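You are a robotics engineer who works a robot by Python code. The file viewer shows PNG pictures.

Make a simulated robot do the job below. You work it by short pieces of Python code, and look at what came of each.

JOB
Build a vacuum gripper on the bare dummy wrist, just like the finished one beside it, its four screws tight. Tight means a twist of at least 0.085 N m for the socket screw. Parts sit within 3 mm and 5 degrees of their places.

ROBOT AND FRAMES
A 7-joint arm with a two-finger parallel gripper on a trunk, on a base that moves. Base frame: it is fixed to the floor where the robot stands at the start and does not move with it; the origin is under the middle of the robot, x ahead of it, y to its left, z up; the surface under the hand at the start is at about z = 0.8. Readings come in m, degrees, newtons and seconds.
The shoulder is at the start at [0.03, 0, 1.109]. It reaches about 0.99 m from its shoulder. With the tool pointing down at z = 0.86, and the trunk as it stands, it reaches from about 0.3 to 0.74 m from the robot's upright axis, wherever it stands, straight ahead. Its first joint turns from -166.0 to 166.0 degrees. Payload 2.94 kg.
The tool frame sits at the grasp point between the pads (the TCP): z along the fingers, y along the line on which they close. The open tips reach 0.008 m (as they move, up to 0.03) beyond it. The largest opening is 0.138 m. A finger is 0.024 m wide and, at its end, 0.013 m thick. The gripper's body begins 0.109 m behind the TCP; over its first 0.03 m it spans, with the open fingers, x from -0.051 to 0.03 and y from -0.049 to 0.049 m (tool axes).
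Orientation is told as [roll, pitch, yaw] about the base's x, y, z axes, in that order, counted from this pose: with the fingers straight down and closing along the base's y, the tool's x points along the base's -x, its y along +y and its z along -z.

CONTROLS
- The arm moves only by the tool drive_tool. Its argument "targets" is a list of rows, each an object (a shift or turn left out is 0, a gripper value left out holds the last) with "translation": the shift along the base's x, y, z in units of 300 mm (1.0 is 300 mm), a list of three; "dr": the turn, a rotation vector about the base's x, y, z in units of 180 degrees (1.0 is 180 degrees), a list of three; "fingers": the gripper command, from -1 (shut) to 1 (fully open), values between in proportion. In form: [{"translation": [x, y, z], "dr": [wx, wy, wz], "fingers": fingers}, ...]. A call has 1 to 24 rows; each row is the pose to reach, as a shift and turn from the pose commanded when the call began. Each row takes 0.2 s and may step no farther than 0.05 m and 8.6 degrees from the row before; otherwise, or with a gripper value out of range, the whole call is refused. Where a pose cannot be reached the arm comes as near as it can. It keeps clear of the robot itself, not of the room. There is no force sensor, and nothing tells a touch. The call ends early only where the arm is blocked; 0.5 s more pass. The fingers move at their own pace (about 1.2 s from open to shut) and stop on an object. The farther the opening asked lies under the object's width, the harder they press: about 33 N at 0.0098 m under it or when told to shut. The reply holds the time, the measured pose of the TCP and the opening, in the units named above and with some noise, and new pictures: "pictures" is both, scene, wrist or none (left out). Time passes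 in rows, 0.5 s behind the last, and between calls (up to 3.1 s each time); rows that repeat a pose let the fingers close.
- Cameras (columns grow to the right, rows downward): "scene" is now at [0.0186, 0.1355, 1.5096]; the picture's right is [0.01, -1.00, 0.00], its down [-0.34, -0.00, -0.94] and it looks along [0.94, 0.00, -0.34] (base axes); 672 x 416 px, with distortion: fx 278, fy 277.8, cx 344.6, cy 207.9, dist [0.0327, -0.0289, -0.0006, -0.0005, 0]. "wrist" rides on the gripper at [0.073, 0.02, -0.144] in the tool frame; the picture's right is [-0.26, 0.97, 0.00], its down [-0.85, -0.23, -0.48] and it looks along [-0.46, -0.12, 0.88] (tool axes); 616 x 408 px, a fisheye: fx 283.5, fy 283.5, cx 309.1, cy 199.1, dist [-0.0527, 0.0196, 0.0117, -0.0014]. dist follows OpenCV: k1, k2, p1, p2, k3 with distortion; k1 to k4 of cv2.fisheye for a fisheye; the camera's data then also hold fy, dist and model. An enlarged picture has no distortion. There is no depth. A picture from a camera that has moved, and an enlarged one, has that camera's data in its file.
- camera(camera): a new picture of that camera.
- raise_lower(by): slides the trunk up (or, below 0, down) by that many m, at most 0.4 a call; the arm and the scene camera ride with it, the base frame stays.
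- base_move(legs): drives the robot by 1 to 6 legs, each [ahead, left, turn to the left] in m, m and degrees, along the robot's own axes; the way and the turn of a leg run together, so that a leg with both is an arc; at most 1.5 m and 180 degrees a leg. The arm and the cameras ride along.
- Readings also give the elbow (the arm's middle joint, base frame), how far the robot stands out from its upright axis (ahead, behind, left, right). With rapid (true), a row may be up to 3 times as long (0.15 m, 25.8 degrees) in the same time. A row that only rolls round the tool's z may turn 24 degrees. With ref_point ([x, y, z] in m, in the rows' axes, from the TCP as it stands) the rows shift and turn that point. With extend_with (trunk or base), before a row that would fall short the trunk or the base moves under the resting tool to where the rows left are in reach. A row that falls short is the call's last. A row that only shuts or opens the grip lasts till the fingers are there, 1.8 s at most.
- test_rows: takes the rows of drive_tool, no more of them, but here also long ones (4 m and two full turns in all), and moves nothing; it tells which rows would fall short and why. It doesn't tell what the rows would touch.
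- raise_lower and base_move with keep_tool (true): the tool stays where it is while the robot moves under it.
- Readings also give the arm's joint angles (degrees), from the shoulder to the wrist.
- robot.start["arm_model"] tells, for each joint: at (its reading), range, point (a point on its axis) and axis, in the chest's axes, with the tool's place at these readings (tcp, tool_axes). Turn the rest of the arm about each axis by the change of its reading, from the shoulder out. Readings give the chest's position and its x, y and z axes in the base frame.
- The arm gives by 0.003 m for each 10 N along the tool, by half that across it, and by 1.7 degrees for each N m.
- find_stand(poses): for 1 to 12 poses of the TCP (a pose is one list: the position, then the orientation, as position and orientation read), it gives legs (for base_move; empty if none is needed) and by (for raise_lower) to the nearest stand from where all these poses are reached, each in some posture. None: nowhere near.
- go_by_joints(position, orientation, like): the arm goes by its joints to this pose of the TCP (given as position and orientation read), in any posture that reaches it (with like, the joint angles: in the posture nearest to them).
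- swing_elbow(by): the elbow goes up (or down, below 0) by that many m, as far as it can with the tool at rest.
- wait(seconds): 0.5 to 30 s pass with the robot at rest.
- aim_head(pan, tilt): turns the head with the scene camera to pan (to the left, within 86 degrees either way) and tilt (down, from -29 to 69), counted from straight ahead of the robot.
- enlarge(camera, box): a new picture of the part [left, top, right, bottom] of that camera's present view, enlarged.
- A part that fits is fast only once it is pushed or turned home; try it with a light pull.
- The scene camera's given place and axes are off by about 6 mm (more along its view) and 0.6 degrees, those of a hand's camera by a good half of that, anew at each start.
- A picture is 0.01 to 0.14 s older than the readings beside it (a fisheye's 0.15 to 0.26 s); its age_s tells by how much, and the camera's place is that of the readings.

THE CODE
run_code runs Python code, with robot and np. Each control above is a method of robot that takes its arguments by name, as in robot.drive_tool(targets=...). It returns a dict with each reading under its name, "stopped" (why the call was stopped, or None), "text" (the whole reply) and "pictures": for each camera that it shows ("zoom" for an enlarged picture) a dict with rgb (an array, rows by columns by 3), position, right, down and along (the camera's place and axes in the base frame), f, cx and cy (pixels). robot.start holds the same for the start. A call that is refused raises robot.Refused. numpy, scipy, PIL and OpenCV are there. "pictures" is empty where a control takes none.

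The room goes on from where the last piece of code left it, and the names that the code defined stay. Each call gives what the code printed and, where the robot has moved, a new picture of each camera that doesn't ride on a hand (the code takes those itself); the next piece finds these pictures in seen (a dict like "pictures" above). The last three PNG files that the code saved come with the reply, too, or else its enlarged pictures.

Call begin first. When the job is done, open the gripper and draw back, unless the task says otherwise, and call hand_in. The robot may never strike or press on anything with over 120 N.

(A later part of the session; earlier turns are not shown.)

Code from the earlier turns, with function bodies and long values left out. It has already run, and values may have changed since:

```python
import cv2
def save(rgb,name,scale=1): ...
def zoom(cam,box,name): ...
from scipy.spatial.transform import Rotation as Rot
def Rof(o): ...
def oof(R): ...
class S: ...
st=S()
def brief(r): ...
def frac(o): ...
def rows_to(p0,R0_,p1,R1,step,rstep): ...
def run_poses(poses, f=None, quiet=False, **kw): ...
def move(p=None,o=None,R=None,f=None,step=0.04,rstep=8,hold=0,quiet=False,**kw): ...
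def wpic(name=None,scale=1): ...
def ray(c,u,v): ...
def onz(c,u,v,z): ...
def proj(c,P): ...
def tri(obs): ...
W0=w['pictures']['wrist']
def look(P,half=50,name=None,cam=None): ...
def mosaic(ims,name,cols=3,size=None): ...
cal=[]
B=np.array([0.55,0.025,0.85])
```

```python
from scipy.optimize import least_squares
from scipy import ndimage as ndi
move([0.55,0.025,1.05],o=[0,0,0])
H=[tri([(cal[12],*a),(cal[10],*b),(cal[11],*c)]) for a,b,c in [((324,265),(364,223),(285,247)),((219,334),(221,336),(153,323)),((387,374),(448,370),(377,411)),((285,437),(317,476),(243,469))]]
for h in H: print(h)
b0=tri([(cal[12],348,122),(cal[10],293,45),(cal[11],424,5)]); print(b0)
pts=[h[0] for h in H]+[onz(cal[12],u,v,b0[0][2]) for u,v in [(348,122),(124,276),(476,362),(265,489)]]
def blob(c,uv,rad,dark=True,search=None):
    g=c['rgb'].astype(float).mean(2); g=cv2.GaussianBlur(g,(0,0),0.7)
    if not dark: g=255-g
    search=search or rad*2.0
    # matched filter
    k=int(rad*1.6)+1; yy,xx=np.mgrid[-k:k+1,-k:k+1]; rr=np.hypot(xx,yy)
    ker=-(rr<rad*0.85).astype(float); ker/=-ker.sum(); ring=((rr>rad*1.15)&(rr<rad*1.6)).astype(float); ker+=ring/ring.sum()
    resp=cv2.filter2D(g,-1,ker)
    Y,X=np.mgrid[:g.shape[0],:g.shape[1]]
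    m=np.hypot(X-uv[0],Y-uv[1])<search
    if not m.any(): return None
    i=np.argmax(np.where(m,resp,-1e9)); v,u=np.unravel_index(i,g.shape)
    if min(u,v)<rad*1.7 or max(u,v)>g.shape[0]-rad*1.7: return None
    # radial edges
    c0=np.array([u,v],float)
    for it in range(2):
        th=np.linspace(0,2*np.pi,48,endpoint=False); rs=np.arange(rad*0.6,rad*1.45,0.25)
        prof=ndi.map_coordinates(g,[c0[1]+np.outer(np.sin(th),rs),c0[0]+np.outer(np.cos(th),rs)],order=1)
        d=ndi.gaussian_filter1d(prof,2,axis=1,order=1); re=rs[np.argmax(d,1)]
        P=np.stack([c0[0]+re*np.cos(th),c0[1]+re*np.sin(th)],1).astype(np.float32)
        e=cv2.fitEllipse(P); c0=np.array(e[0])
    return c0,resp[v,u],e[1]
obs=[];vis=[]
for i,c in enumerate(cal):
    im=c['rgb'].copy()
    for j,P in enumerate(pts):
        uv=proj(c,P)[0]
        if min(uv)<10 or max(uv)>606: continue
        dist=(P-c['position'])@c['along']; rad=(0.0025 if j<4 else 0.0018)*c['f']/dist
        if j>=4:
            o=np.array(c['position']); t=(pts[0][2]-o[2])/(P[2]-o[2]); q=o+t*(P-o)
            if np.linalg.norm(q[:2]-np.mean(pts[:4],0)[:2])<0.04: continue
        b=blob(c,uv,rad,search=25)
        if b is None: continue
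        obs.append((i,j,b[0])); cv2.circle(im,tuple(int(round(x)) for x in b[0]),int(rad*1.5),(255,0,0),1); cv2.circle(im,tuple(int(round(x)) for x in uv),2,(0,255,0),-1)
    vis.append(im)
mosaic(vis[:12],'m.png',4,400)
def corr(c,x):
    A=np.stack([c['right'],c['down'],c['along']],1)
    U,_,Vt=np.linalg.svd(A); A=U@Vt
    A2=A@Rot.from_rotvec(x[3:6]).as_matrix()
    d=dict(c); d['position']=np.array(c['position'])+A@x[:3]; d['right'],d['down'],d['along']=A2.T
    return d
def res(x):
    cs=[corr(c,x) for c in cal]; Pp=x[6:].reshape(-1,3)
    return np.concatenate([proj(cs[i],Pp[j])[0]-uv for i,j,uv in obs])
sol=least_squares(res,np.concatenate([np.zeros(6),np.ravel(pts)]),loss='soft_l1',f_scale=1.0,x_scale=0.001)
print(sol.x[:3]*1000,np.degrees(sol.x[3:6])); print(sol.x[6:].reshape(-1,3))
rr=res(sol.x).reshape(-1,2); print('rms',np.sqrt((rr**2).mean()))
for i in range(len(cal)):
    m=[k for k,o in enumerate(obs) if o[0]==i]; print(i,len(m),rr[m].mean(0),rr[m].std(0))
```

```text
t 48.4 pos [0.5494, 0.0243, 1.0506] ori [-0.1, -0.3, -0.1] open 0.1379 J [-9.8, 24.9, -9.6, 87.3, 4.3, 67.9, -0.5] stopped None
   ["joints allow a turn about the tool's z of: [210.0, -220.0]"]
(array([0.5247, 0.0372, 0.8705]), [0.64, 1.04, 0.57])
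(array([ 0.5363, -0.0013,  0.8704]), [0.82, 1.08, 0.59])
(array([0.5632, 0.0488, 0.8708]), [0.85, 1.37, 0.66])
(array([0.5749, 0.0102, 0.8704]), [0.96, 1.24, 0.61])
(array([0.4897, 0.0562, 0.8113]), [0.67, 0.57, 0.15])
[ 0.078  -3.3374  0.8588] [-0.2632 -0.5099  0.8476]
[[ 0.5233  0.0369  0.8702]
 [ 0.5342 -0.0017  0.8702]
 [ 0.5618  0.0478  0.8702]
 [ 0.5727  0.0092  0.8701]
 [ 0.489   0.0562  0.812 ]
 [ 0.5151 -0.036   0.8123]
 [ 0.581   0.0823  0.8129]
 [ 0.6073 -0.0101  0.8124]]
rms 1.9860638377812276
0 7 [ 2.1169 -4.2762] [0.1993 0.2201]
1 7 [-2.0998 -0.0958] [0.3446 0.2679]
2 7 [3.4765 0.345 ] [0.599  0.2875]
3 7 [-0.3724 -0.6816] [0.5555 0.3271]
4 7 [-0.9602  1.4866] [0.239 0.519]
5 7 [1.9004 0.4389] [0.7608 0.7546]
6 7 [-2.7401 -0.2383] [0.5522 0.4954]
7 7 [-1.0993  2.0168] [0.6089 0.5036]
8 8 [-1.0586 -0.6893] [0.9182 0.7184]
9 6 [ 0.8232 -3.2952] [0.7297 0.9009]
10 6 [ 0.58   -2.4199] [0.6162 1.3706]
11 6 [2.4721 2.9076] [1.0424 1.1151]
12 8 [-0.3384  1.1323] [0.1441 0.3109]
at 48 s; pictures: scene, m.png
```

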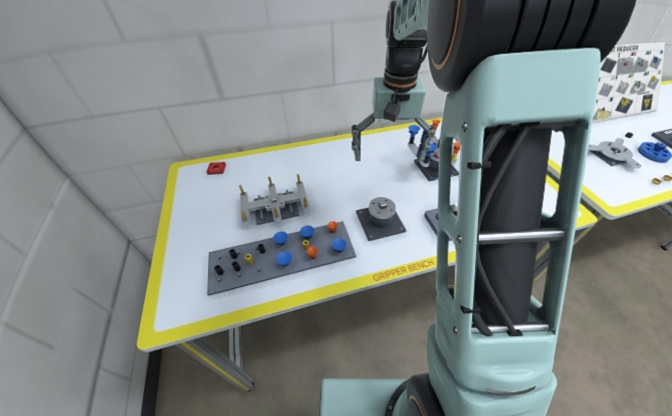

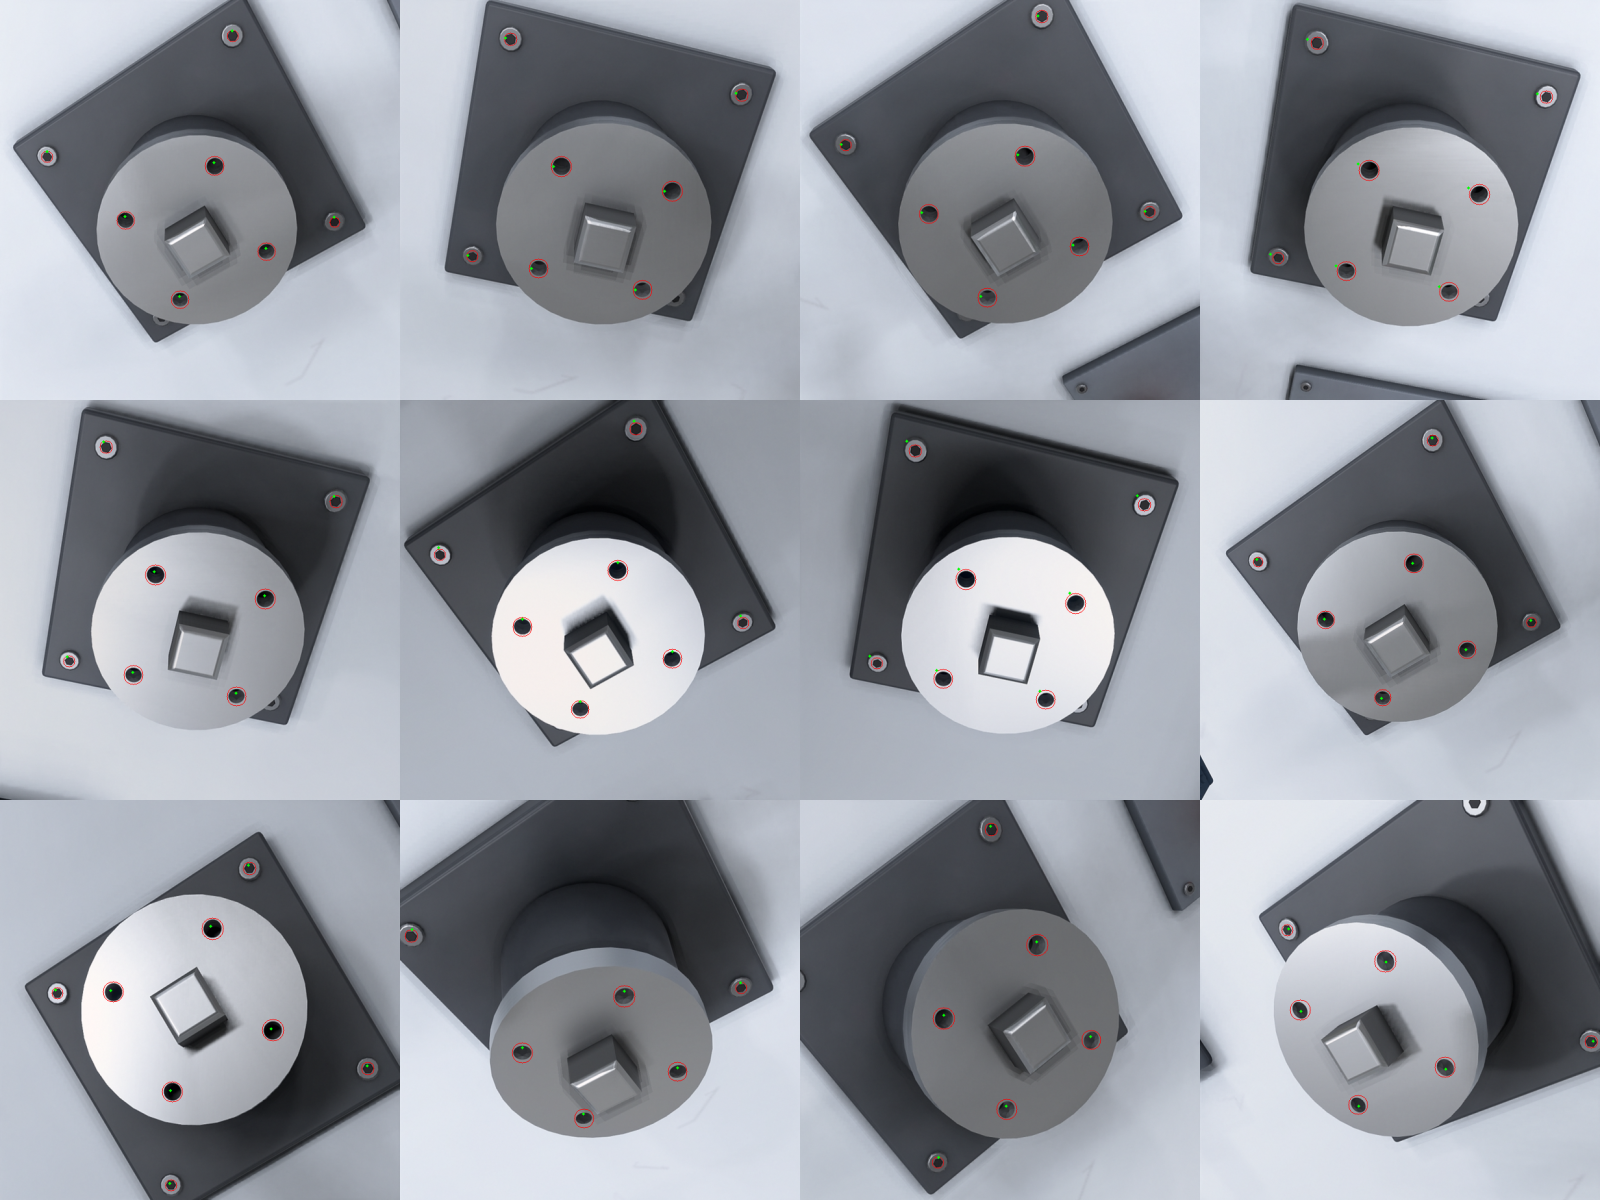

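```python
HE=sol.x[:6].copy(); FP=sol.x[6:].reshape(-1,3).copy()
def pnp_pts(c,pts3,rads,search=25):
    o=[]
    for j,P in enumerate(pts3):
        uv=proj(c,P)[0]
        if min(uv)<15 or max(uv)>600: continue
        dist=(P-c['position'])@c['along']; b=blob(c,uv,rads[j]*c['f']/dist,search=search)
        if b is not None: o.append((j,b[0]))
    return o
def flange_c(c):
    c=corr(c,HE); o=pnp_pts(c,FP[:4],[0.0025]*4)
    return np.mean([onz(c,*uv,0.8702) for j,uv in o],0)
move([0.55,0.025,0.95],o=[0,0,0])
for i in range(8):
    r=robot.wait(seconds=0.5); c=look(B,70)
    print(r['position'],r['orientation'],r['joint angles'],c['position'],c['along'],flange_c(c))
for d in [(0.002,0,0),(0,0.002,0),(-0.002,0,0),(0,-0.002,0),(0,0,-0.01),(0,0,-0.01),(0,0,0.02)]:
    move(st.p+np.array(d),quiet=True); r=robot.wait(seconds=0.5); c=look(B,70)
    print(st.p,r['position'],r['orientation'],flange_c(c))
```

```text
t 49.5 pos [0.5499, 0.0238, 0.9504] ori [-0.2, -0.1, 0.0] open 0.1379 J [-9.1, 31.6, -8.6, 94.1, 5.3, 54.7, -1.3] stopped None
   ["joints allow a turn about the tool's z of: [210.0, -220.0]"]
[0.55, 0.0242, 0.9506] [-0.2, -0.1, 0.0] [-9.1, 31.5, -8.6, 94.2, 5.3, 54.6, -1.3] [0.4768 0.0434 1.0967] [ 0.4594 -0.1271 -0.8791] [0.5472 0.022  0.8702]
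[0.5501, 0.0242, 0.9507] [-0.2, -0.2, 0.0] [-9.1, 31.5, -8.6, 94.2, 5.3, 54.6, -1.3] [0.4768 0.0434 1.0967] [ 0.4595 -0.1271 -0.8791] [0.547  0.022  0.8702]
[0.5501, 0.0242, 0.9507] [-0.2, -0.1, 0.0] [-9.1, 31.5, -8.6, 94.2, 5.3, 54.6, -1.3] [0.4768 0.0434 1.0967] [ 0.4594 -0.1271 -0.8791] [0.5471 0.022  0.8702]
[0.5501, 0.0242, 0.9507] [-0.2, -0.1, 0.0] [-9.1, 31.5, -8.6, 94.2, 5.3, 54.6, -1.3] [0.4768 0.0434 1.0967] [ 0.4594 -0.1271 -0.8791] [0.5471 0.022  0.8702]
[0.5501, 0.0242, 0.9507] [-0.2, -0.1, 0.0] [-9.1, 31.5, -8.6, 94.2, 5.3, 54.6, -1.3] [0.4768 0.0434 1.0967] [ 0.4594 -0.1271 -0.8791] [0.5471 0.022  0.8702]
[0.5501, 0.0242, 0.9507] [-0.2, -0.1, 0.0] [-9.1, 31.5, -8.6, 94.2, 5.3, 54.6, -1.3] [0.4768 0.0434 1.0967] [ 0.4594 -0.1271 -0.8791] [0.5471 0.022  0.8702]
[0.5501, 0.0242, 0.9507] [-0.2, -0.1, 0.0] [-9.1, 31.5, -8.6, 94.2, 5.3, 54.6, -1.3] [0.4768 0.0434 1.0967] [ 0.4594 -0.1271 -0.8791] [0.5471 0.022  0.8702]
[0.5501, 0.0242, 0.9507] [-0.2, -0.1, 0.0] [-9.1, 31.5, -8.6, 94.2, 5.3, 54.6, -1.3] [0.4768 0.0434 1.0967] [ 0.4594 -0.1271 -0.8791] [0.5471 0.022  0.8702]
[0.552 0.025 0.95 ] [0.5519, 0.0248, 0.9511] [-0.2, -0.1, 0.0] [0.5479 0.0239 0.8702]
[0.552 0.027 0.95 ] [0.5528, 0.0258, 0.9513] [-0.2, -0.2, 0.0] [0.547  0.0226 0.8702]
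[0.55  0.027 0.95 ] [0.551, 0.0265, 0.9501] [-0.2, -0.1, 0.0] [0.548  0.0214 0.8702]
[0.55  0.025 0.95 ] [0.5516, 0.0244, 0.9508] [-0.2, -0.1, 0.0] [0.5474 0.0217 0.8702]
[0.55  0.025 0.94 ] [0.5492, 0.0251, 0.9407] [-0.2, -0.1, 0.0] [0.5494 0.0234 0.8702]
[0.55  0.025 0.93 ] [0.5494, 0.0253, 0.9314] [-0.2, -0.2, 0.0] [0.5472 0.0232 0.8702]
[0.55  0.025 0.95 ] [0.5488, 0.0249, 0.9517] [-0.2, -0.1, 0.0] [0.5479 0.0236 0.8702]
at 61 s; pictures: scene, 128_zoom.png, 132_zoom.png, 136_zoom.png
```

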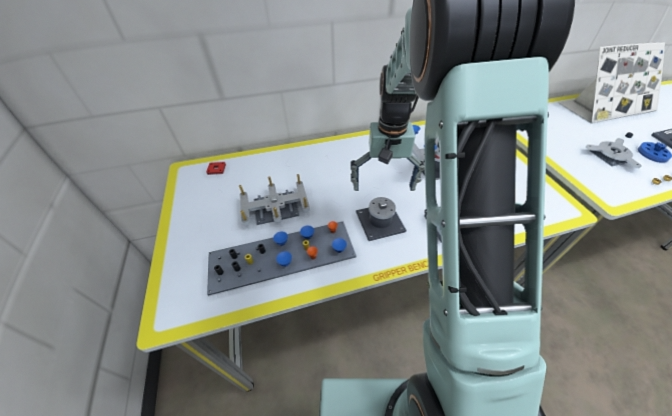

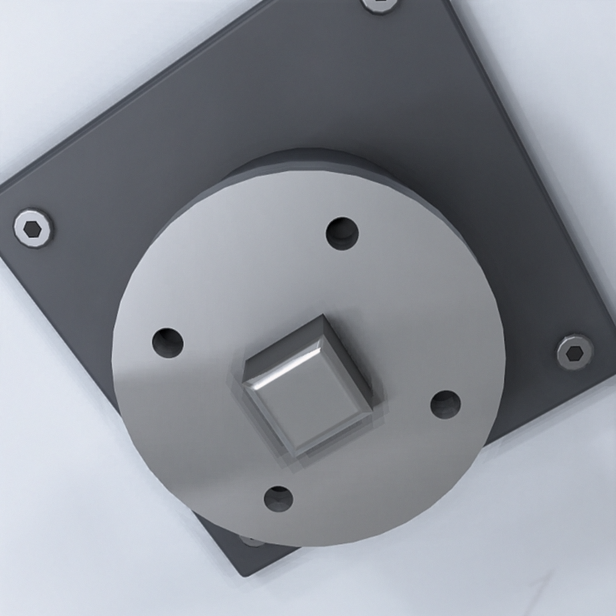

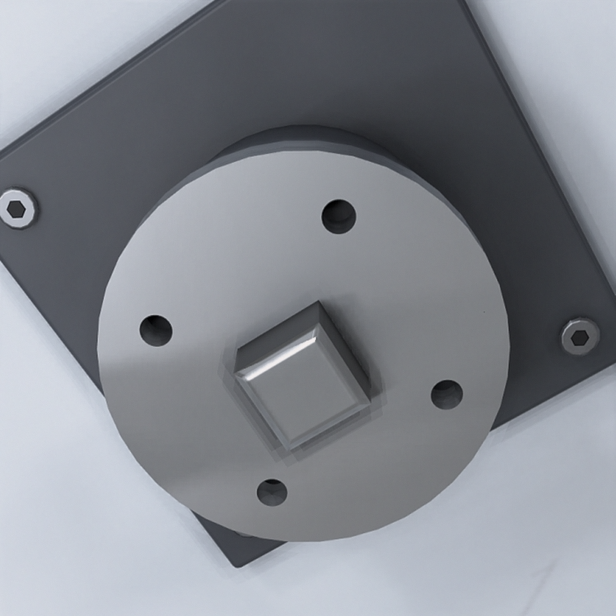

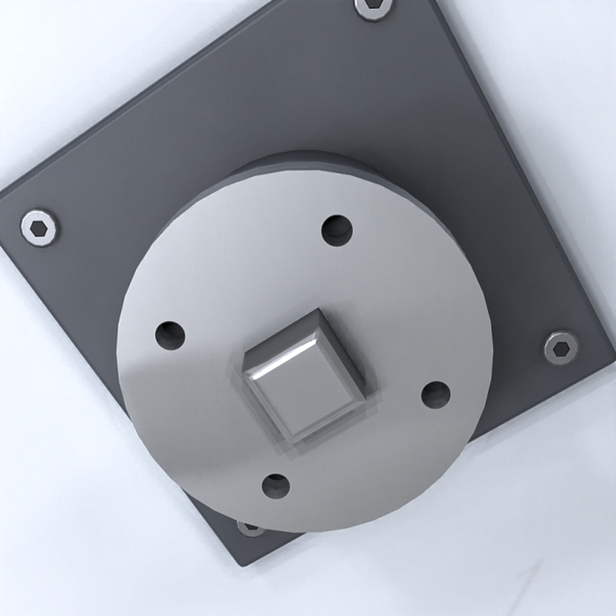

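```python
def cam_fix(c,pts3,rads,full=False):
    c=corr(c,HE); o=pnp_pts(c,pts3,rads)
    def mk(x):
        d=dict(c); d['position']=c['position']+x[:3]
        if full:
            Q=Rot.from_rotvec(x[3:]).as_matrix()
            for k in ['right','down','along']: d[k]=Q@c[k]
        return d
    f=lambda x: np.concatenate([proj(mk(x),pts3[j])[0]-uv for j,uv in o])
    s=least_squares(f,np.zeros(6 if full else 3),x_scale=0.001,loss='soft_l1')
    return s.x,np.sqrt((s.fun**2).mean()),len(o)
def reading():
    r=robot.wait(seconds=0.5); st.last=r; return r
RAD=[0.0025]*4+[0.0018]*4
base=np.array([0.55,0.025,0.95])
for d in [(0,0,0),(1,0,0),(2,0,0),(3,0,0),(3,1,0),(3,2,0),(3,3,0),(2,3,0),(1,3,0),(0,3,0),(0,2,0),(0,1,0),(0,0,0),(0,0,-1),(0,0,-2),(0,0,-3),(0,0,-3),(0,0,-3),(0,0,-10),(0,0,-20),(0,0,0)]:
    move(base+np.array(d)*0.001,quiet=True); r=reading(); c=look(B,90)
    x,e,n=cam_fix(c,FP[:7],RAD)
    print(d,'read',(np.array(r['position'])-base)*1000,'true',np.round((np.array(r['position'])+x-base)*1000,2),r['orientation'],round(e,2),n)
```

```text
(0, 0, 0) read [-1.2 -0.1  1.7] true [-1.17 -0.59  1.84] [-0.2, -0.1, 0.0] 0.15 7
(1, 0, 0) read [ 0.2 -0.2  2.4] true [0.52 0.59 2.56] [-0.2, -0.1, 0.0] 0.14 7
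(2, 0, 0) read [ 1.5 -0.3  2.4] true [2.6  0.49 1.94] [-0.2, -0.1, 0.0] 0.15 7
(3, 0, 0) read [ 2.1 -0.2  1.1] true [1.95 0.03 1.39] [-0.2, -0.1, 0.0] 0.17 7
(3, 1, 0) read [2.5 1.3 0.5] true [3.66 1.86 1.08] [-0.2, -0.1, 0.0] 0.15 7
(3, 2, 0) read [2.2 1.6 0.6] true [3.17 0.9  1.54] [-0.2, -0.1, 0.0] 0.22 7
(3, 3, 0) read [2.1 2.7 1.1] true [2.26 2.14 1.92] [-0.2, -0.1, 0.0] 0.14 7
(2, 3, 0) read [2.1 2.6 1.1] true [2.17 3.1  2.02] [-0.2, -0.1, 0.0] 0.16 7
(1, 3, 0) read [1.5 3.2 1.3] true [2.79 2.93 1.47] [-0.2, -0.2, 0.0] 0.22 7
(0, 3, 0) read [0.2 2.4 1.3] true [0.49 1.94 0.43] [-0.2, -0.1, 0.0] 0.14 7
(0, 2, 0) read [ 0.5  2.1 -0.3] true [0.47 1.81 0.04] [-0.2, -0.1, 0.0] 0.21 7
(0, 1, 0) read [-1.4  0.8  1. ] true [-1.14  1.57  0.84] [-0.2, -0.1, 0.0] 0.17 7
(0, 0, 0) read [0.  0.4 1.3] true [0.39 0.93 0.79] [-0.2, -0.1, 0.0] 0.18 7
(0, 0, -1) read [ 0.3 -0.5  0.1] true [ 0.86 -0.93  0.54] [-0.2, -0.1, 0.0] 0.16 7
(0, 0, -2) read [-1.9 -1.4 -1.1] true [-1.67 -1.8  -0.81] [-0.2, -0.1, 0.0] 0.21 7
(0, 0, -3) read [ 0.2 -1.5 -2.2] true [ 2.27 -1.56 -1.79] [-0.2, -0.1, 0.0] 0.18 7
(0, 0, -3) read [ 0.2 -1.5 -2.1] true [ 2.2  -1.56 -1.7 ] [-0.2, -0.1, 0.0] 0.18 7
(0, 0, -3) read [ 0.2 -1.5 -2.1] true [ 2.27 -1.56 -1.74] [-0.2, -0.1, 0.0] 0.18 7
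(0, 0, -10) read [ 0.2 -0.4 -8.1] true [ 0.95  0.77 -8.3 ] [-0.2, -0.1, 0.0] 0.24 7
(0, 0, -20) read [  0.5  -1.  -18.8] true [  1.33   0.18 -19.23] [-0.2, -0.2, 0.0] 0.18 7
(0, 0, 0) read [-0.5 -0.4  0.9] true [ 0.53 -0.12  0.84] [-0.2, -0.1, 0.0] 0.18 7
at 81 s; pictures: scene, 213_zoom.png, 217_zoom.png, 221_zoom.png
```

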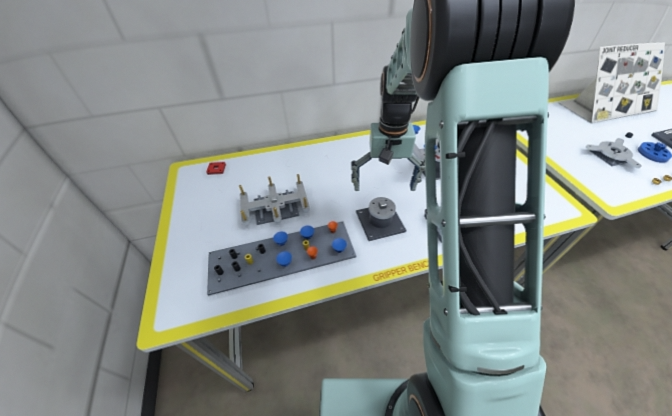

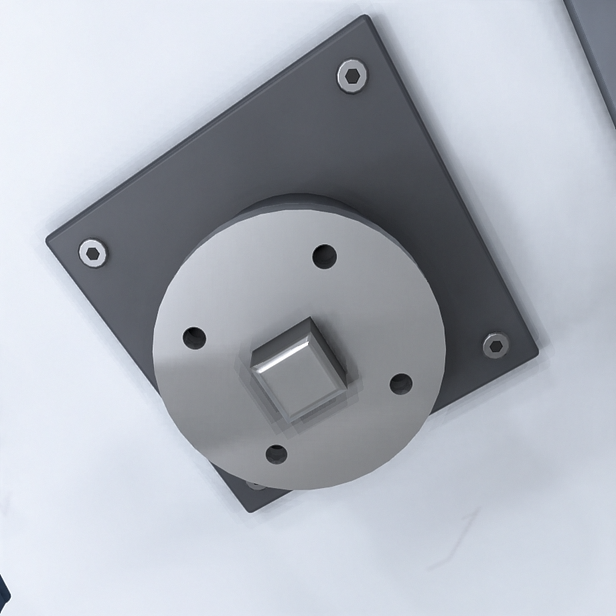

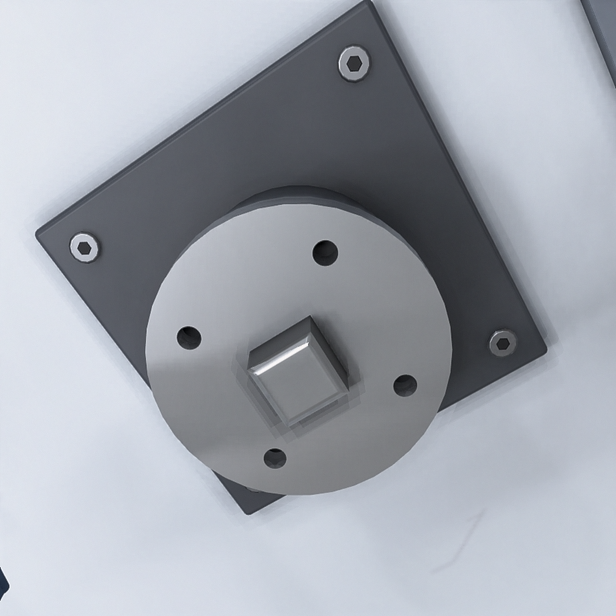

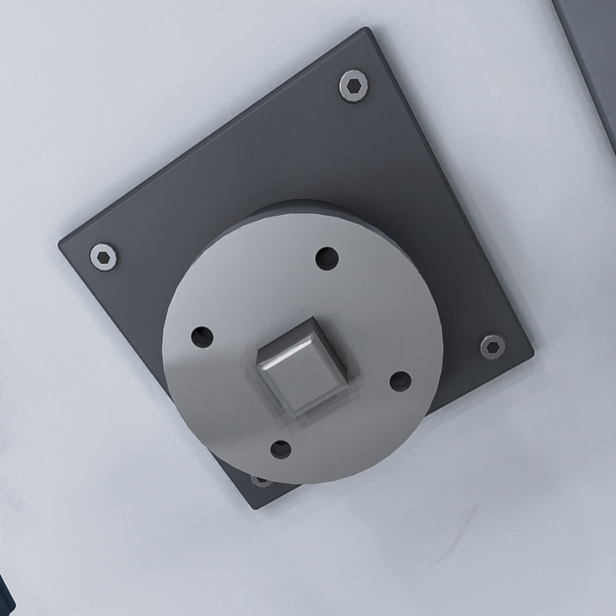

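```python
out=[]
for d in [(0,0,0),(1,0,0),(2,0,0),(3,0,0),(3,1,0),(3,2,0),(3,3,0),(2,3,0),(1,3,0),(0,3,0),(0,2,0),(0,1,0),(0,0,0),(0.3,0,0),(0.6,0,0),(0,0,-1),(0,0,-2),(0,0,-3),(0,0,-10),(0,0,-20),(0,0,0)]:
    move(base+np.array(d)*0.001,quiet=True); r=reading(); c=look(B,90)
    x,e,n=cam_fix(c,FP[:7],RAD)
    cp=corr(c,HE)['position']+x
    out.append((np.array(d),cp,np.array(r['position']),np.array(c['position'])))
c0=np.mean([o[1]-o[0]*0.001 for o in out],0)
for d,cp,rp,gp in out: print(d,'true-cmd',np.round((cp-c0)*1000-d,2),'read-cmd',np.round((rp-base)*1000-d,2),'given-read',np.round((gp-rp)*1000,1))
print(c0-base)
```

```text
[0 0 0] true-cmd [ 0.31 -0.78 -0.82] read-cmd [-0.5 -0.4  0.8] given-read [-73.   19.2 143.7]
[1 0 0] true-cmd [0.43 0.15 0.25] read-cmd [-0.2 -0.2  2.5] given-read [-73.   19.5 143. ]
[2 0 0] true-cmd [ 0.27 -0.02  0.17] read-cmd [-0.1 -0.4  1.8] given-read [-74.4  19.9 142.1]
[3 0 0] true-cmd [-0.01 -0.03  0.12] read-cmd [-0.1 -1.4  0.7] given-read [-72.8  20.4 144.1]
[3 1 0] true-cmd [ 0.12 -0.07  0.2 ] read-cmd [-0.1 -1.2  1.5] given-read [-73.2  20.9 143.3]
[3 2 0] true-cmd [-0.26  0.18 -0.92] read-cmd [ 0.1 -0.2  0.5] given-read [-73.5  20.2 143.6]
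[3 3 0] true-cmd [ 0.19 -0.38 -0.89] read-cmd [ 0.  -0.7  0.4] given-read [-73.5  19.4 143.4]
[2 3 0] true-cmd [ 0.79 -0.16  0.11] read-cmd [ 0.4 -0.5  1.4] given-read [-72.7  20.  144.7]
[1 3 0] true-cmd [-0.02 -0.04  0.2 ] read-cmd [-1.2 -1.3  0.4] given-read [-72.9  20.6 144. ]
[0 3 0] true-cmd [-0.11  0.91  0.16] read-cmd [0.3 0.2 2.6] given-read [-72.7  20.2 141.6]
[0 2 0] true-cmd [-0.08  0.51 -0.28] read-cmd [ 0.2 -0.   1.6] given-read [-73.4  20.7 143.3]
[0 1 0] true-cmd [-0.04 -0.11 -0.17] read-cmd [ 0.   0.2 -1. ] given-read [-73.7  19.8 145.8]
[0 0 0] true-cmd [ 0.15  0.11 -0.18] read-cmd [ 1.2 -0.2  0.4] given-read [-75.2  19.2 145.2]
[0.3 0.  0. ] true-cmd [-0.11  0.16 -0.2 ] read-cmd [ 0.9 -0.2  0.4] given-read [-75.2  19.2 145.2]
[0.6 0.  0. ] true-cmd [-0.42  0.15 -0.18] read-cmd [ 0.6 -0.2  0.4] given-read [-75.2  19.2 145.2]
[ 0  0 -1] true-cmd [-0.11  0.2   0.22] read-cmd [0.3 0.7 0.2] given-read [-74.2  19.1 145.6]
[ 0  0 -2] true-cmd [-0.24  0.24  0.82] read-cmd [0.2 0.7 1.3] given-read [-74.2  19.1 145.5]
[ 0  0 -3] true-cmd [-0.22  0.09  0.78] read-cmd [-0.2 -0.7  1.4] given-read [-72.9  20.3 143.8]
[  0   0 -10] true-cmd [-0.02 -0.58  0.25] read-cmd [ 0.6 -0.8  2.4] given-read [-73.7  18.9 143.2]
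[  0   0 -20] true-cmd [ 0.1  -0.29  0.69] read-cmd [ 0.3 -0.8  1.7] given-read [-74.7  19.7 145.3]
[0 0 0] true-cmd [-0.7  -0.24 -0.34] read-cmd [-0.1 -0.5  0.4] given-read [-72.4  20.6 144.6]
[-0.0752  0.0206  0.1428]
at 101 s; pictures: scene, 298_zoom.png, 302_zoom.png, 306_zoom.png
```

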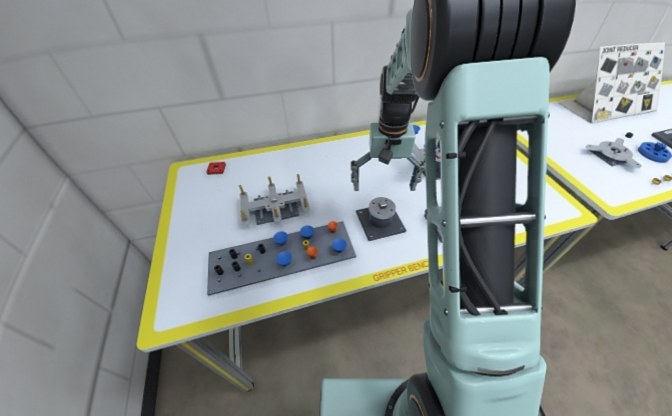

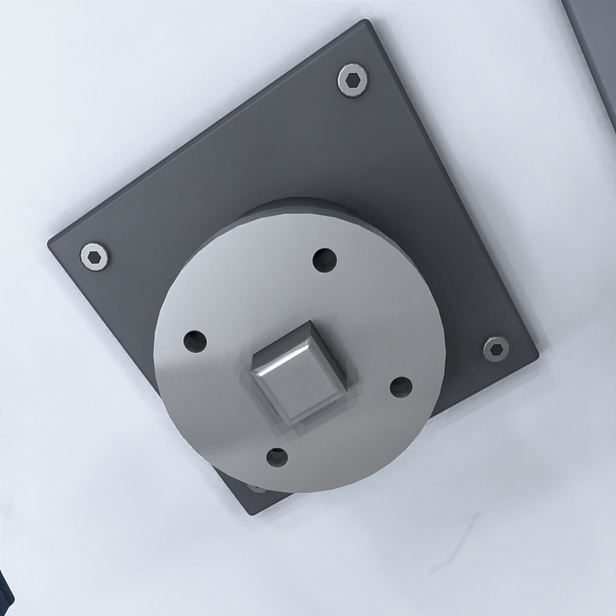

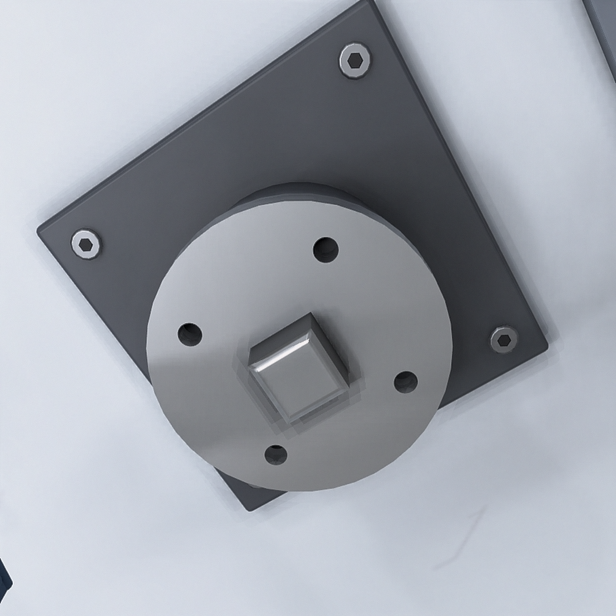

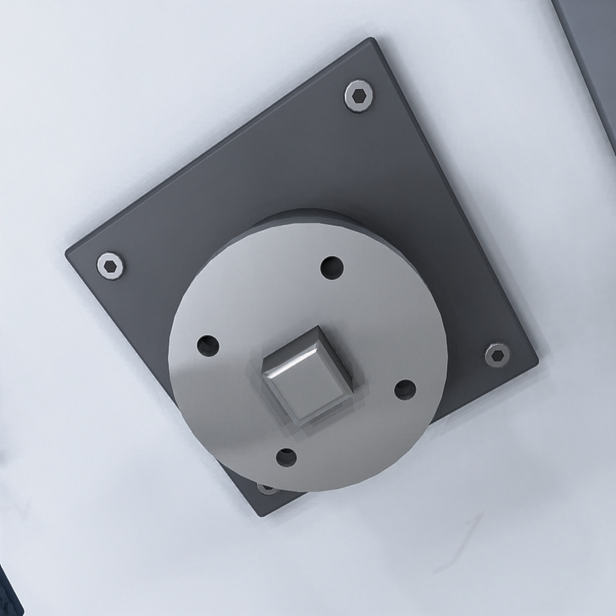

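```python
move([0.55,0.025,1.08],quiet=True)
move([0.52,0.36,1.08],o=[0,-25,35])
w=wpic('w.png',1.5); W3=w
zR=look(np.array([0.80,0.60,0.81]),30,'z1.png')
r=robot.aim_head(pan=50,tilt=55); print(r['text'][-60:])
```

```text
t 104.1 pos [0.5203, 0.3594, 1.0837] ori [-0.4, -25.0, 35.1] open 0.1379 J [-32.5, 20.4, 5.5, 92.6, -4.8, 42.2, 5.0] stopped None
   ["joints allow a turn about the tool's z of: [210.0, -210.0]"]
.0, 1.0, 0.0], [0.0, 0.0, 1.0]]
head pan, tilt: [49.9, 54.9]
at 106 s; pictures: scene, w.png, z1.png
```

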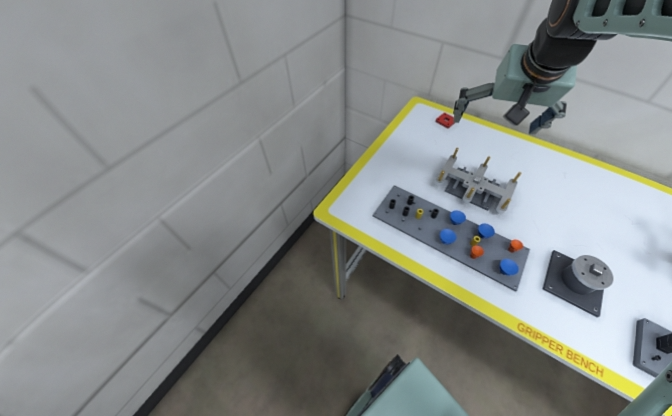

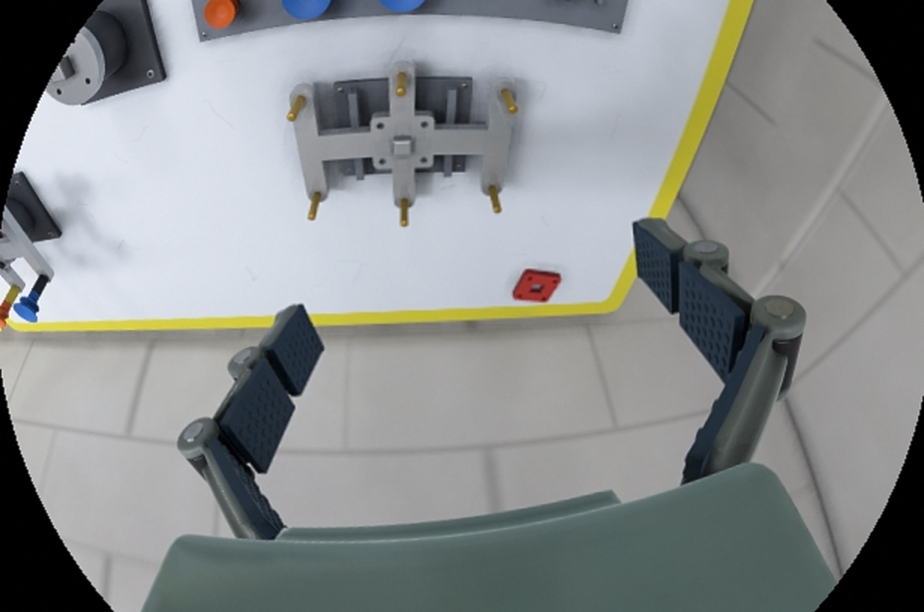

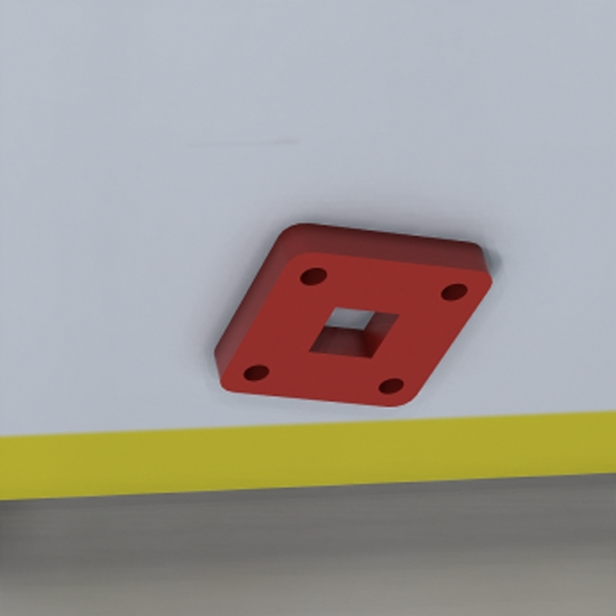

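```python
def grab(P,half,name=None):
    reading(); return look(np.array(P,float),half,name)
F1=look(np.array([0.60,0.345,0.85]),90,'z1.png')
move([0.58,0.34,0.99],o=[0,0,17])
F2=grab([0.60,0.345,0.85],130,'z2.png')
F2b=grab([0.60,0.345,0.85],50,'z3.png')
```

```text
t 106.9 pos [0.579, 0.3405, 0.9928] ori [-0.2, 0.0, 16.9] open 0.1379 J [-31.1, 50.2, 1.5, 53.5, -1.5, 76.5, 15.5] stopped None
   ["joints allow a turn about the tool's z of: [170.0, -200.0]"]
at 108 s; pictures: scene, z1.png, z2.png, z3.png
```

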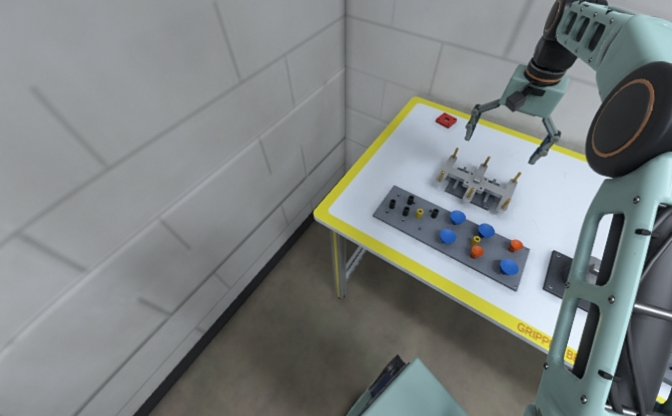

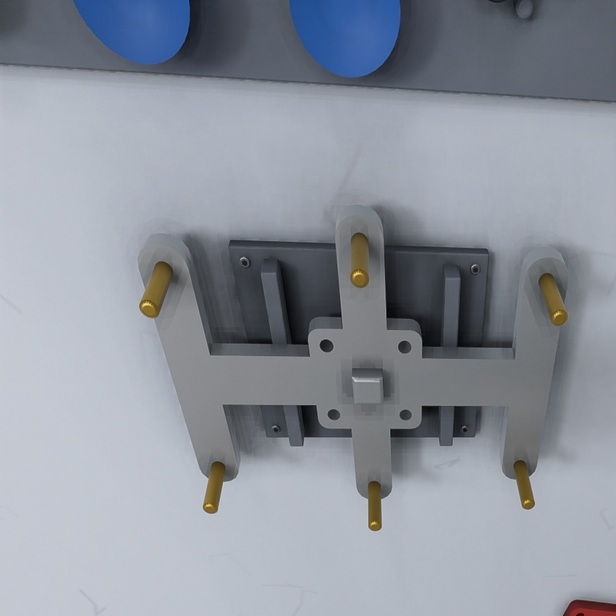

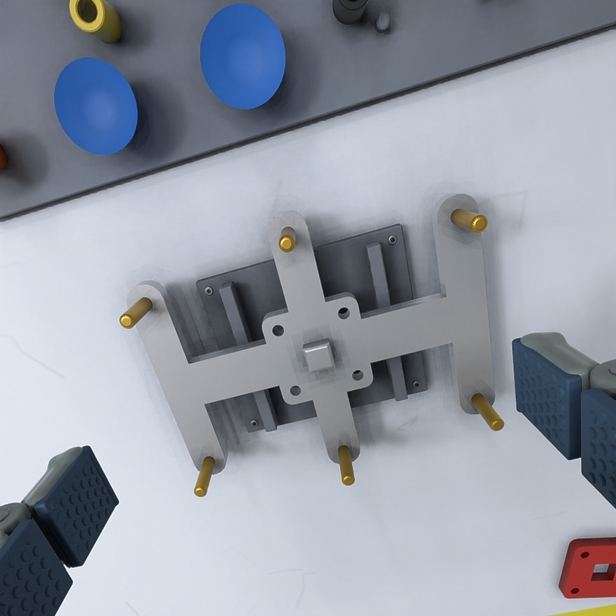

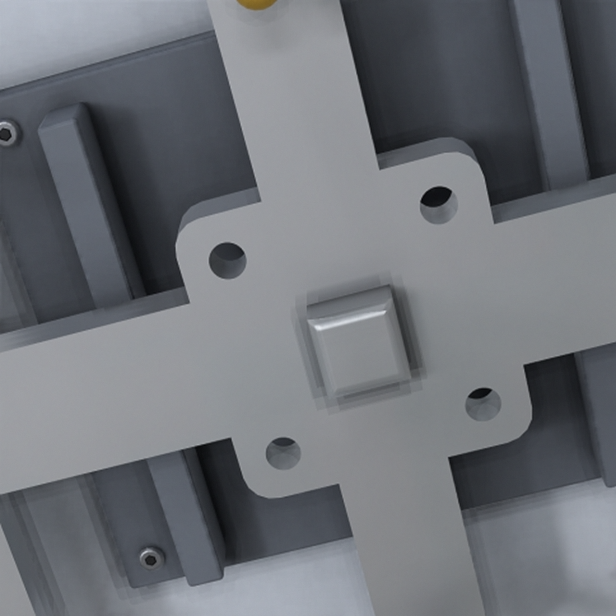

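```python
# nominal mount rotation from readings
def Aof(c):
    A=np.stack([c['right'],c['down'],c['along']],1); U,_,Vt=np.linalg.svd(A); return U@Vt
oris=[[0,-.1,.1],[.1,.1,45.1],[-.1,0,89.9],[.3,0,134.9],[-.2,0,-45.5],[0,.1,-89.9],[0,-.1,-135.3],[0,.2,-.3],[-.3,25.1,-.5],[.1,-25,.1],[24.9,.2,.1],[-25.1,-.3,-.1],[0,0,.2]]
Ms=[Rof(o).T@Aof(c) for o,c in zip(oris,cal)]+[Rof([0,0,.1]).T@Aof(W0)]
MN=Rot.from_matrix(Ms).mean().as_matrix(); print(MN.T, np.degrees([np.linalg.norm(Rot.from_matrix(m@MN.T).as_rotvec()) for m in Ms]))
nv=len(cal)
def unpack(x): return x[:3],x[3:6],x[6:9],x[9:33].reshape(-1,3),x[33:].reshape(-1,3)
def camview(c,tcp,m,dr):
    A=Aof(c); Rt=A@MN.T; d=dict(c); d['position']=tcp+Rt@m
    d['right'],d['down'],d['along']=(A@Rot.from_rotvec(dr).as_matrix()).T; return d
def res2(x):
    m,dr,off,Pp,e=unpack(x)
    cs=[camview(c,c['tcp']+off+e[i],m,dr) for i,c in enumerate(cal)]
    r1=np.concatenate([proj(cs[i],Pp[j])[0]-uv for i,j,uv in obs])/0.3
    r2=e.ravel()/0.0005
    r3=np.concatenate([(c['position']-Aof(c)@MN.T@np.array([0.073,0.02,-0.144]))-(c['tcp']+off+e[i]) for i,c in enumerate(cal)])/0.0007
    return np.concatenate([r1,r2,r3])
s2=least_squares(res2,np.concatenate([[0.073,0.02,-0.144],HE[3:],np.zeros(3),FP.ravel(),np.zeros(3*nv)]),x_scale=0.001,loss='soft_l1',f_scale=2)
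m_,dr_,off_,Pp_,e_=unpack(s2.x)
cov=np.linalg.inv(s2.jac.T@s2.jac); sd=np.sqrt(np.diag(cov))
print('m',m_*1000,sd[:3]*1000,'dr',np.degrees(dr_),np.degrees(sd[3:6]),'off',off_*1000); print(Pp_); print(e_*1000)
print('px rms',np.sqrt((s2.fun[:2*len(obs)]**2).mean())*0.3)
for a,b in [(0,1),(0,2),(1,3),(2,3),(4,5),(4,6),(5,7),(6,7)]: print(a,b,np.linalg.norm(Pp_[a]-Pp_[b]),np.degrees(np.arctan2(*(Pp_[b]-Pp_[a])[[1,0]])))
move([0.46,0.22,0.99],o=[0,0,32])
T1=grab([0.47,0.22,0.83],130,'z1.png')
move([0.40,0.38,0.97],o=[0,0,32])
T2=grab([0.41,0.39,0.82],130,'z2.png')
```

```text
[[-0.2626  0.9649 -0.0003]
 [-0.8482 -0.231  -0.4767]
 [-0.46   -0.1249  0.8791]] [0.0796 0.293  0.1003 0.1507 0.2391 0.1963 0.1888 0.0962 0.2    0.2925 0.2473 0.2327 0.2344 0.1389]
m [  74.2759   19.2527 -140.2818] [0.43   0.2159 1.1574] dr [-0.0382 -0.1807  0.0358] [0.0283 0.0346 0.0564] off [ 0.6187 -0.2719  0.3657]
[[ 0.5233  0.0361  0.869 ]
 [ 0.5348 -0.0021  0.869 ]
 [ 0.5616  0.0476  0.869 ]
 [ 0.573   0.0093  0.869 ]
 [ 0.4886  0.0548  0.8109]
 [ 0.5161 -0.0369  0.8108]
 [ 0.5803  0.0823  0.8109]
 [ 0.6079 -0.0094  0.8108]]
[[ 0.1767 -0.9151 -1.1551]
 [ 0.4878  0.4481 -0.2561]
 [-1.161   0.3069  0.7176]
 [ 0.3423  0.0032  0.2816]
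 [ 0.0406  0.0271  0.2752]
 [-0.2871  0.5725 -0.4037]
 [-0.034   0.0989 -0.4056]
 [ 0.4163 -0.0271  0.0526]
 [-0.5544 -0.0414 -0.0414]
 [ 0.1476 -0.6848  0.5505]
 [-0.0265  0.6484  0.5328]
 [ 0.6705  0.3147 -0.6455]
 [-0.5548 -1.7118  0.2187]]
px rms 0.14634683683108848
0 1 0.03992712615089292 -73.3320548084946
0 2 0.039929991377022446 16.663633203697692
1 3 0.03993408908015935 16.652383907451625
2 3 0.039934966917315386 -73.32617813452511
4 5 0.09578085287051316 -73.33332939471292
4 6 0.09577307240855357 16.677380857294406
5 7 0.09580247497041217 16.6642582030017
6 7 0.09580276694934173 -73.31574058466026
t 109.3 pos [0.4591, 0.2187, 0.9916] ori [-0.4, -0.4, 31.9] open 0.1379 J [-25.1, 22.4, 2.6, 101.2, -1.5, 56.1, -3.6] stopped None
   ["joints allow a turn about the tool's z of: [220.0, -210.0]"]
t 111.2 pos [0.4005, 0.3794, 0.9712] ori [-0.5, 0.1, 31.9] open 0.1379 J [-41.7, 31.1, 5.9, 90.7, -4.2, 58.5, 17.2] stopped None
   ["joints allow a turn about the tool's z of: [200.0, -230.0]"]
at 112 s; pictures: scene, z1.png, z2.png
```

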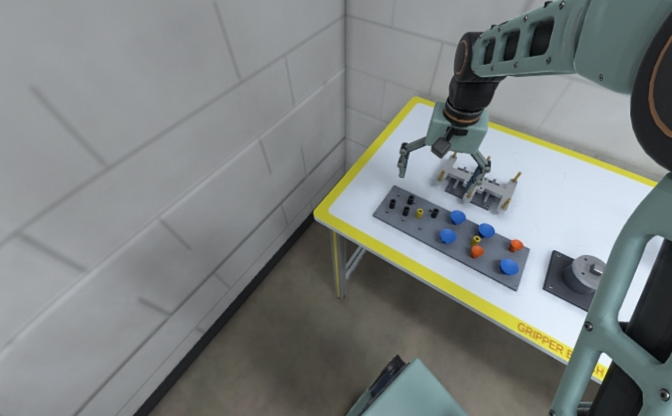

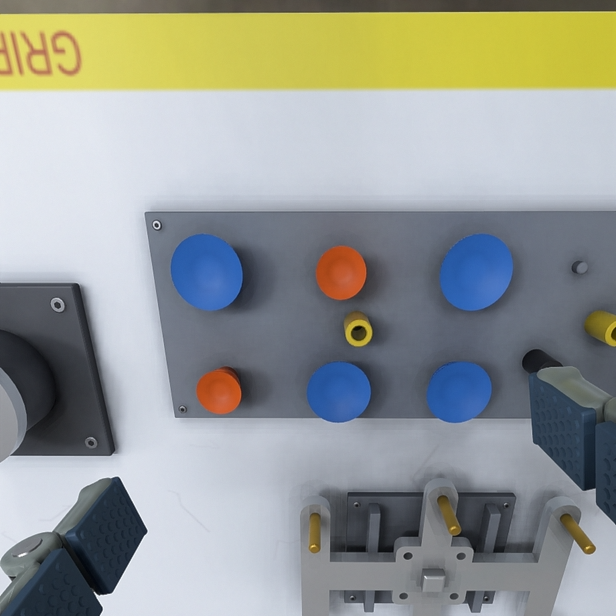

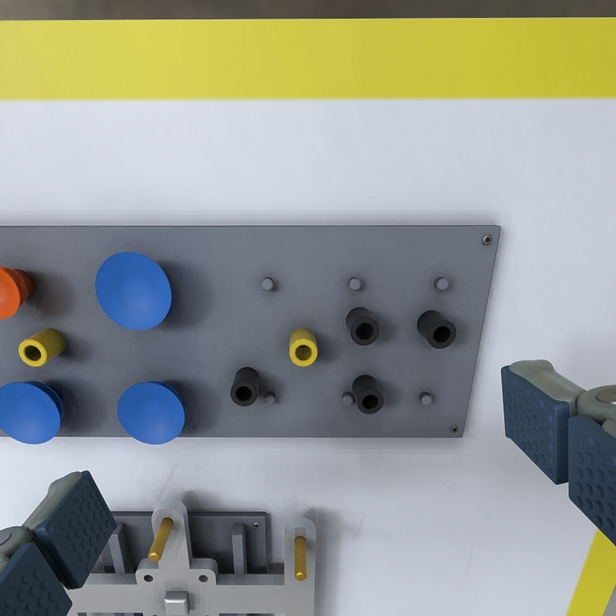

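```python
MM=m_.copy(); DR=dr_.copy(); FP=Pp_.copy()
MT=MN@Rot.from_rotvec(DR).as_matrix()
st.off=np.array([0.15,-0.35,1.1])*0.001
def fix(c):
    # best camera pose: commanded tcp (+offset), given orientation, calibrated mount
    A=Aof(c); Rt=A@MN.T; d=dict(c); d['Rtrue']=Rt
    d['tcp_est']=c['tcp']+st.off
    d['position']=d['tcp_est']+Rt@MM
    d['right'],d['down'],d['along']=(Rt@MT).T
    return d
def toolcam(c):
    d=dict(c); d['position']=MM; d['right'],d['down'],d['along']=MT.T; return d
def grip(o,n=1):
    f=-1.0 if o<=0 else frac(o)
    r=run_poses([(st.p,st.R,f)]*n,quiet=True); r=reading(); print('opening',r['opening']); return r
def zbox(box,name=None):
    z=robot.enlarge(camera='wrist',box=[int(b) for b in box])['pictures']['zoom']; z['tcp']=st.p.copy(); z['Rt']=st.R.copy()
    if name: save(z['rgb'],name)
    return z
move([0.60,0.14,1.0],o=[0,0,17])
G={}
for o in [0.06,0.03,0.015,0]:
    grip(o); G[o]=zbox([220,90,420,290])
mosaic(list(G.values()),'m.png',2)
r=robot.aim_head(pan=0,tilt=48)
sz=robot.enlarge(camera='scene',box=[290,90,410,210])['pictures']['zoom']; save(sz['rgb'],'z1.png')
```

```text
t 113.7 pos [0.5997, 0.1407, 1.0032] ori [-0.2, 0.0, 17.2] open 0.1379 J [-14.4, 38.3, -0.7, 73.0, 0.3, 68.8, -3.4] stopped None
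   ["joints allow a turn about the tool's z of: [200.0, -190.0]"]
opening 0.06
opening 0.03
opening 0.0149
opening 0.0
at 120 s; pictures: scene, m.png, z1.png
```

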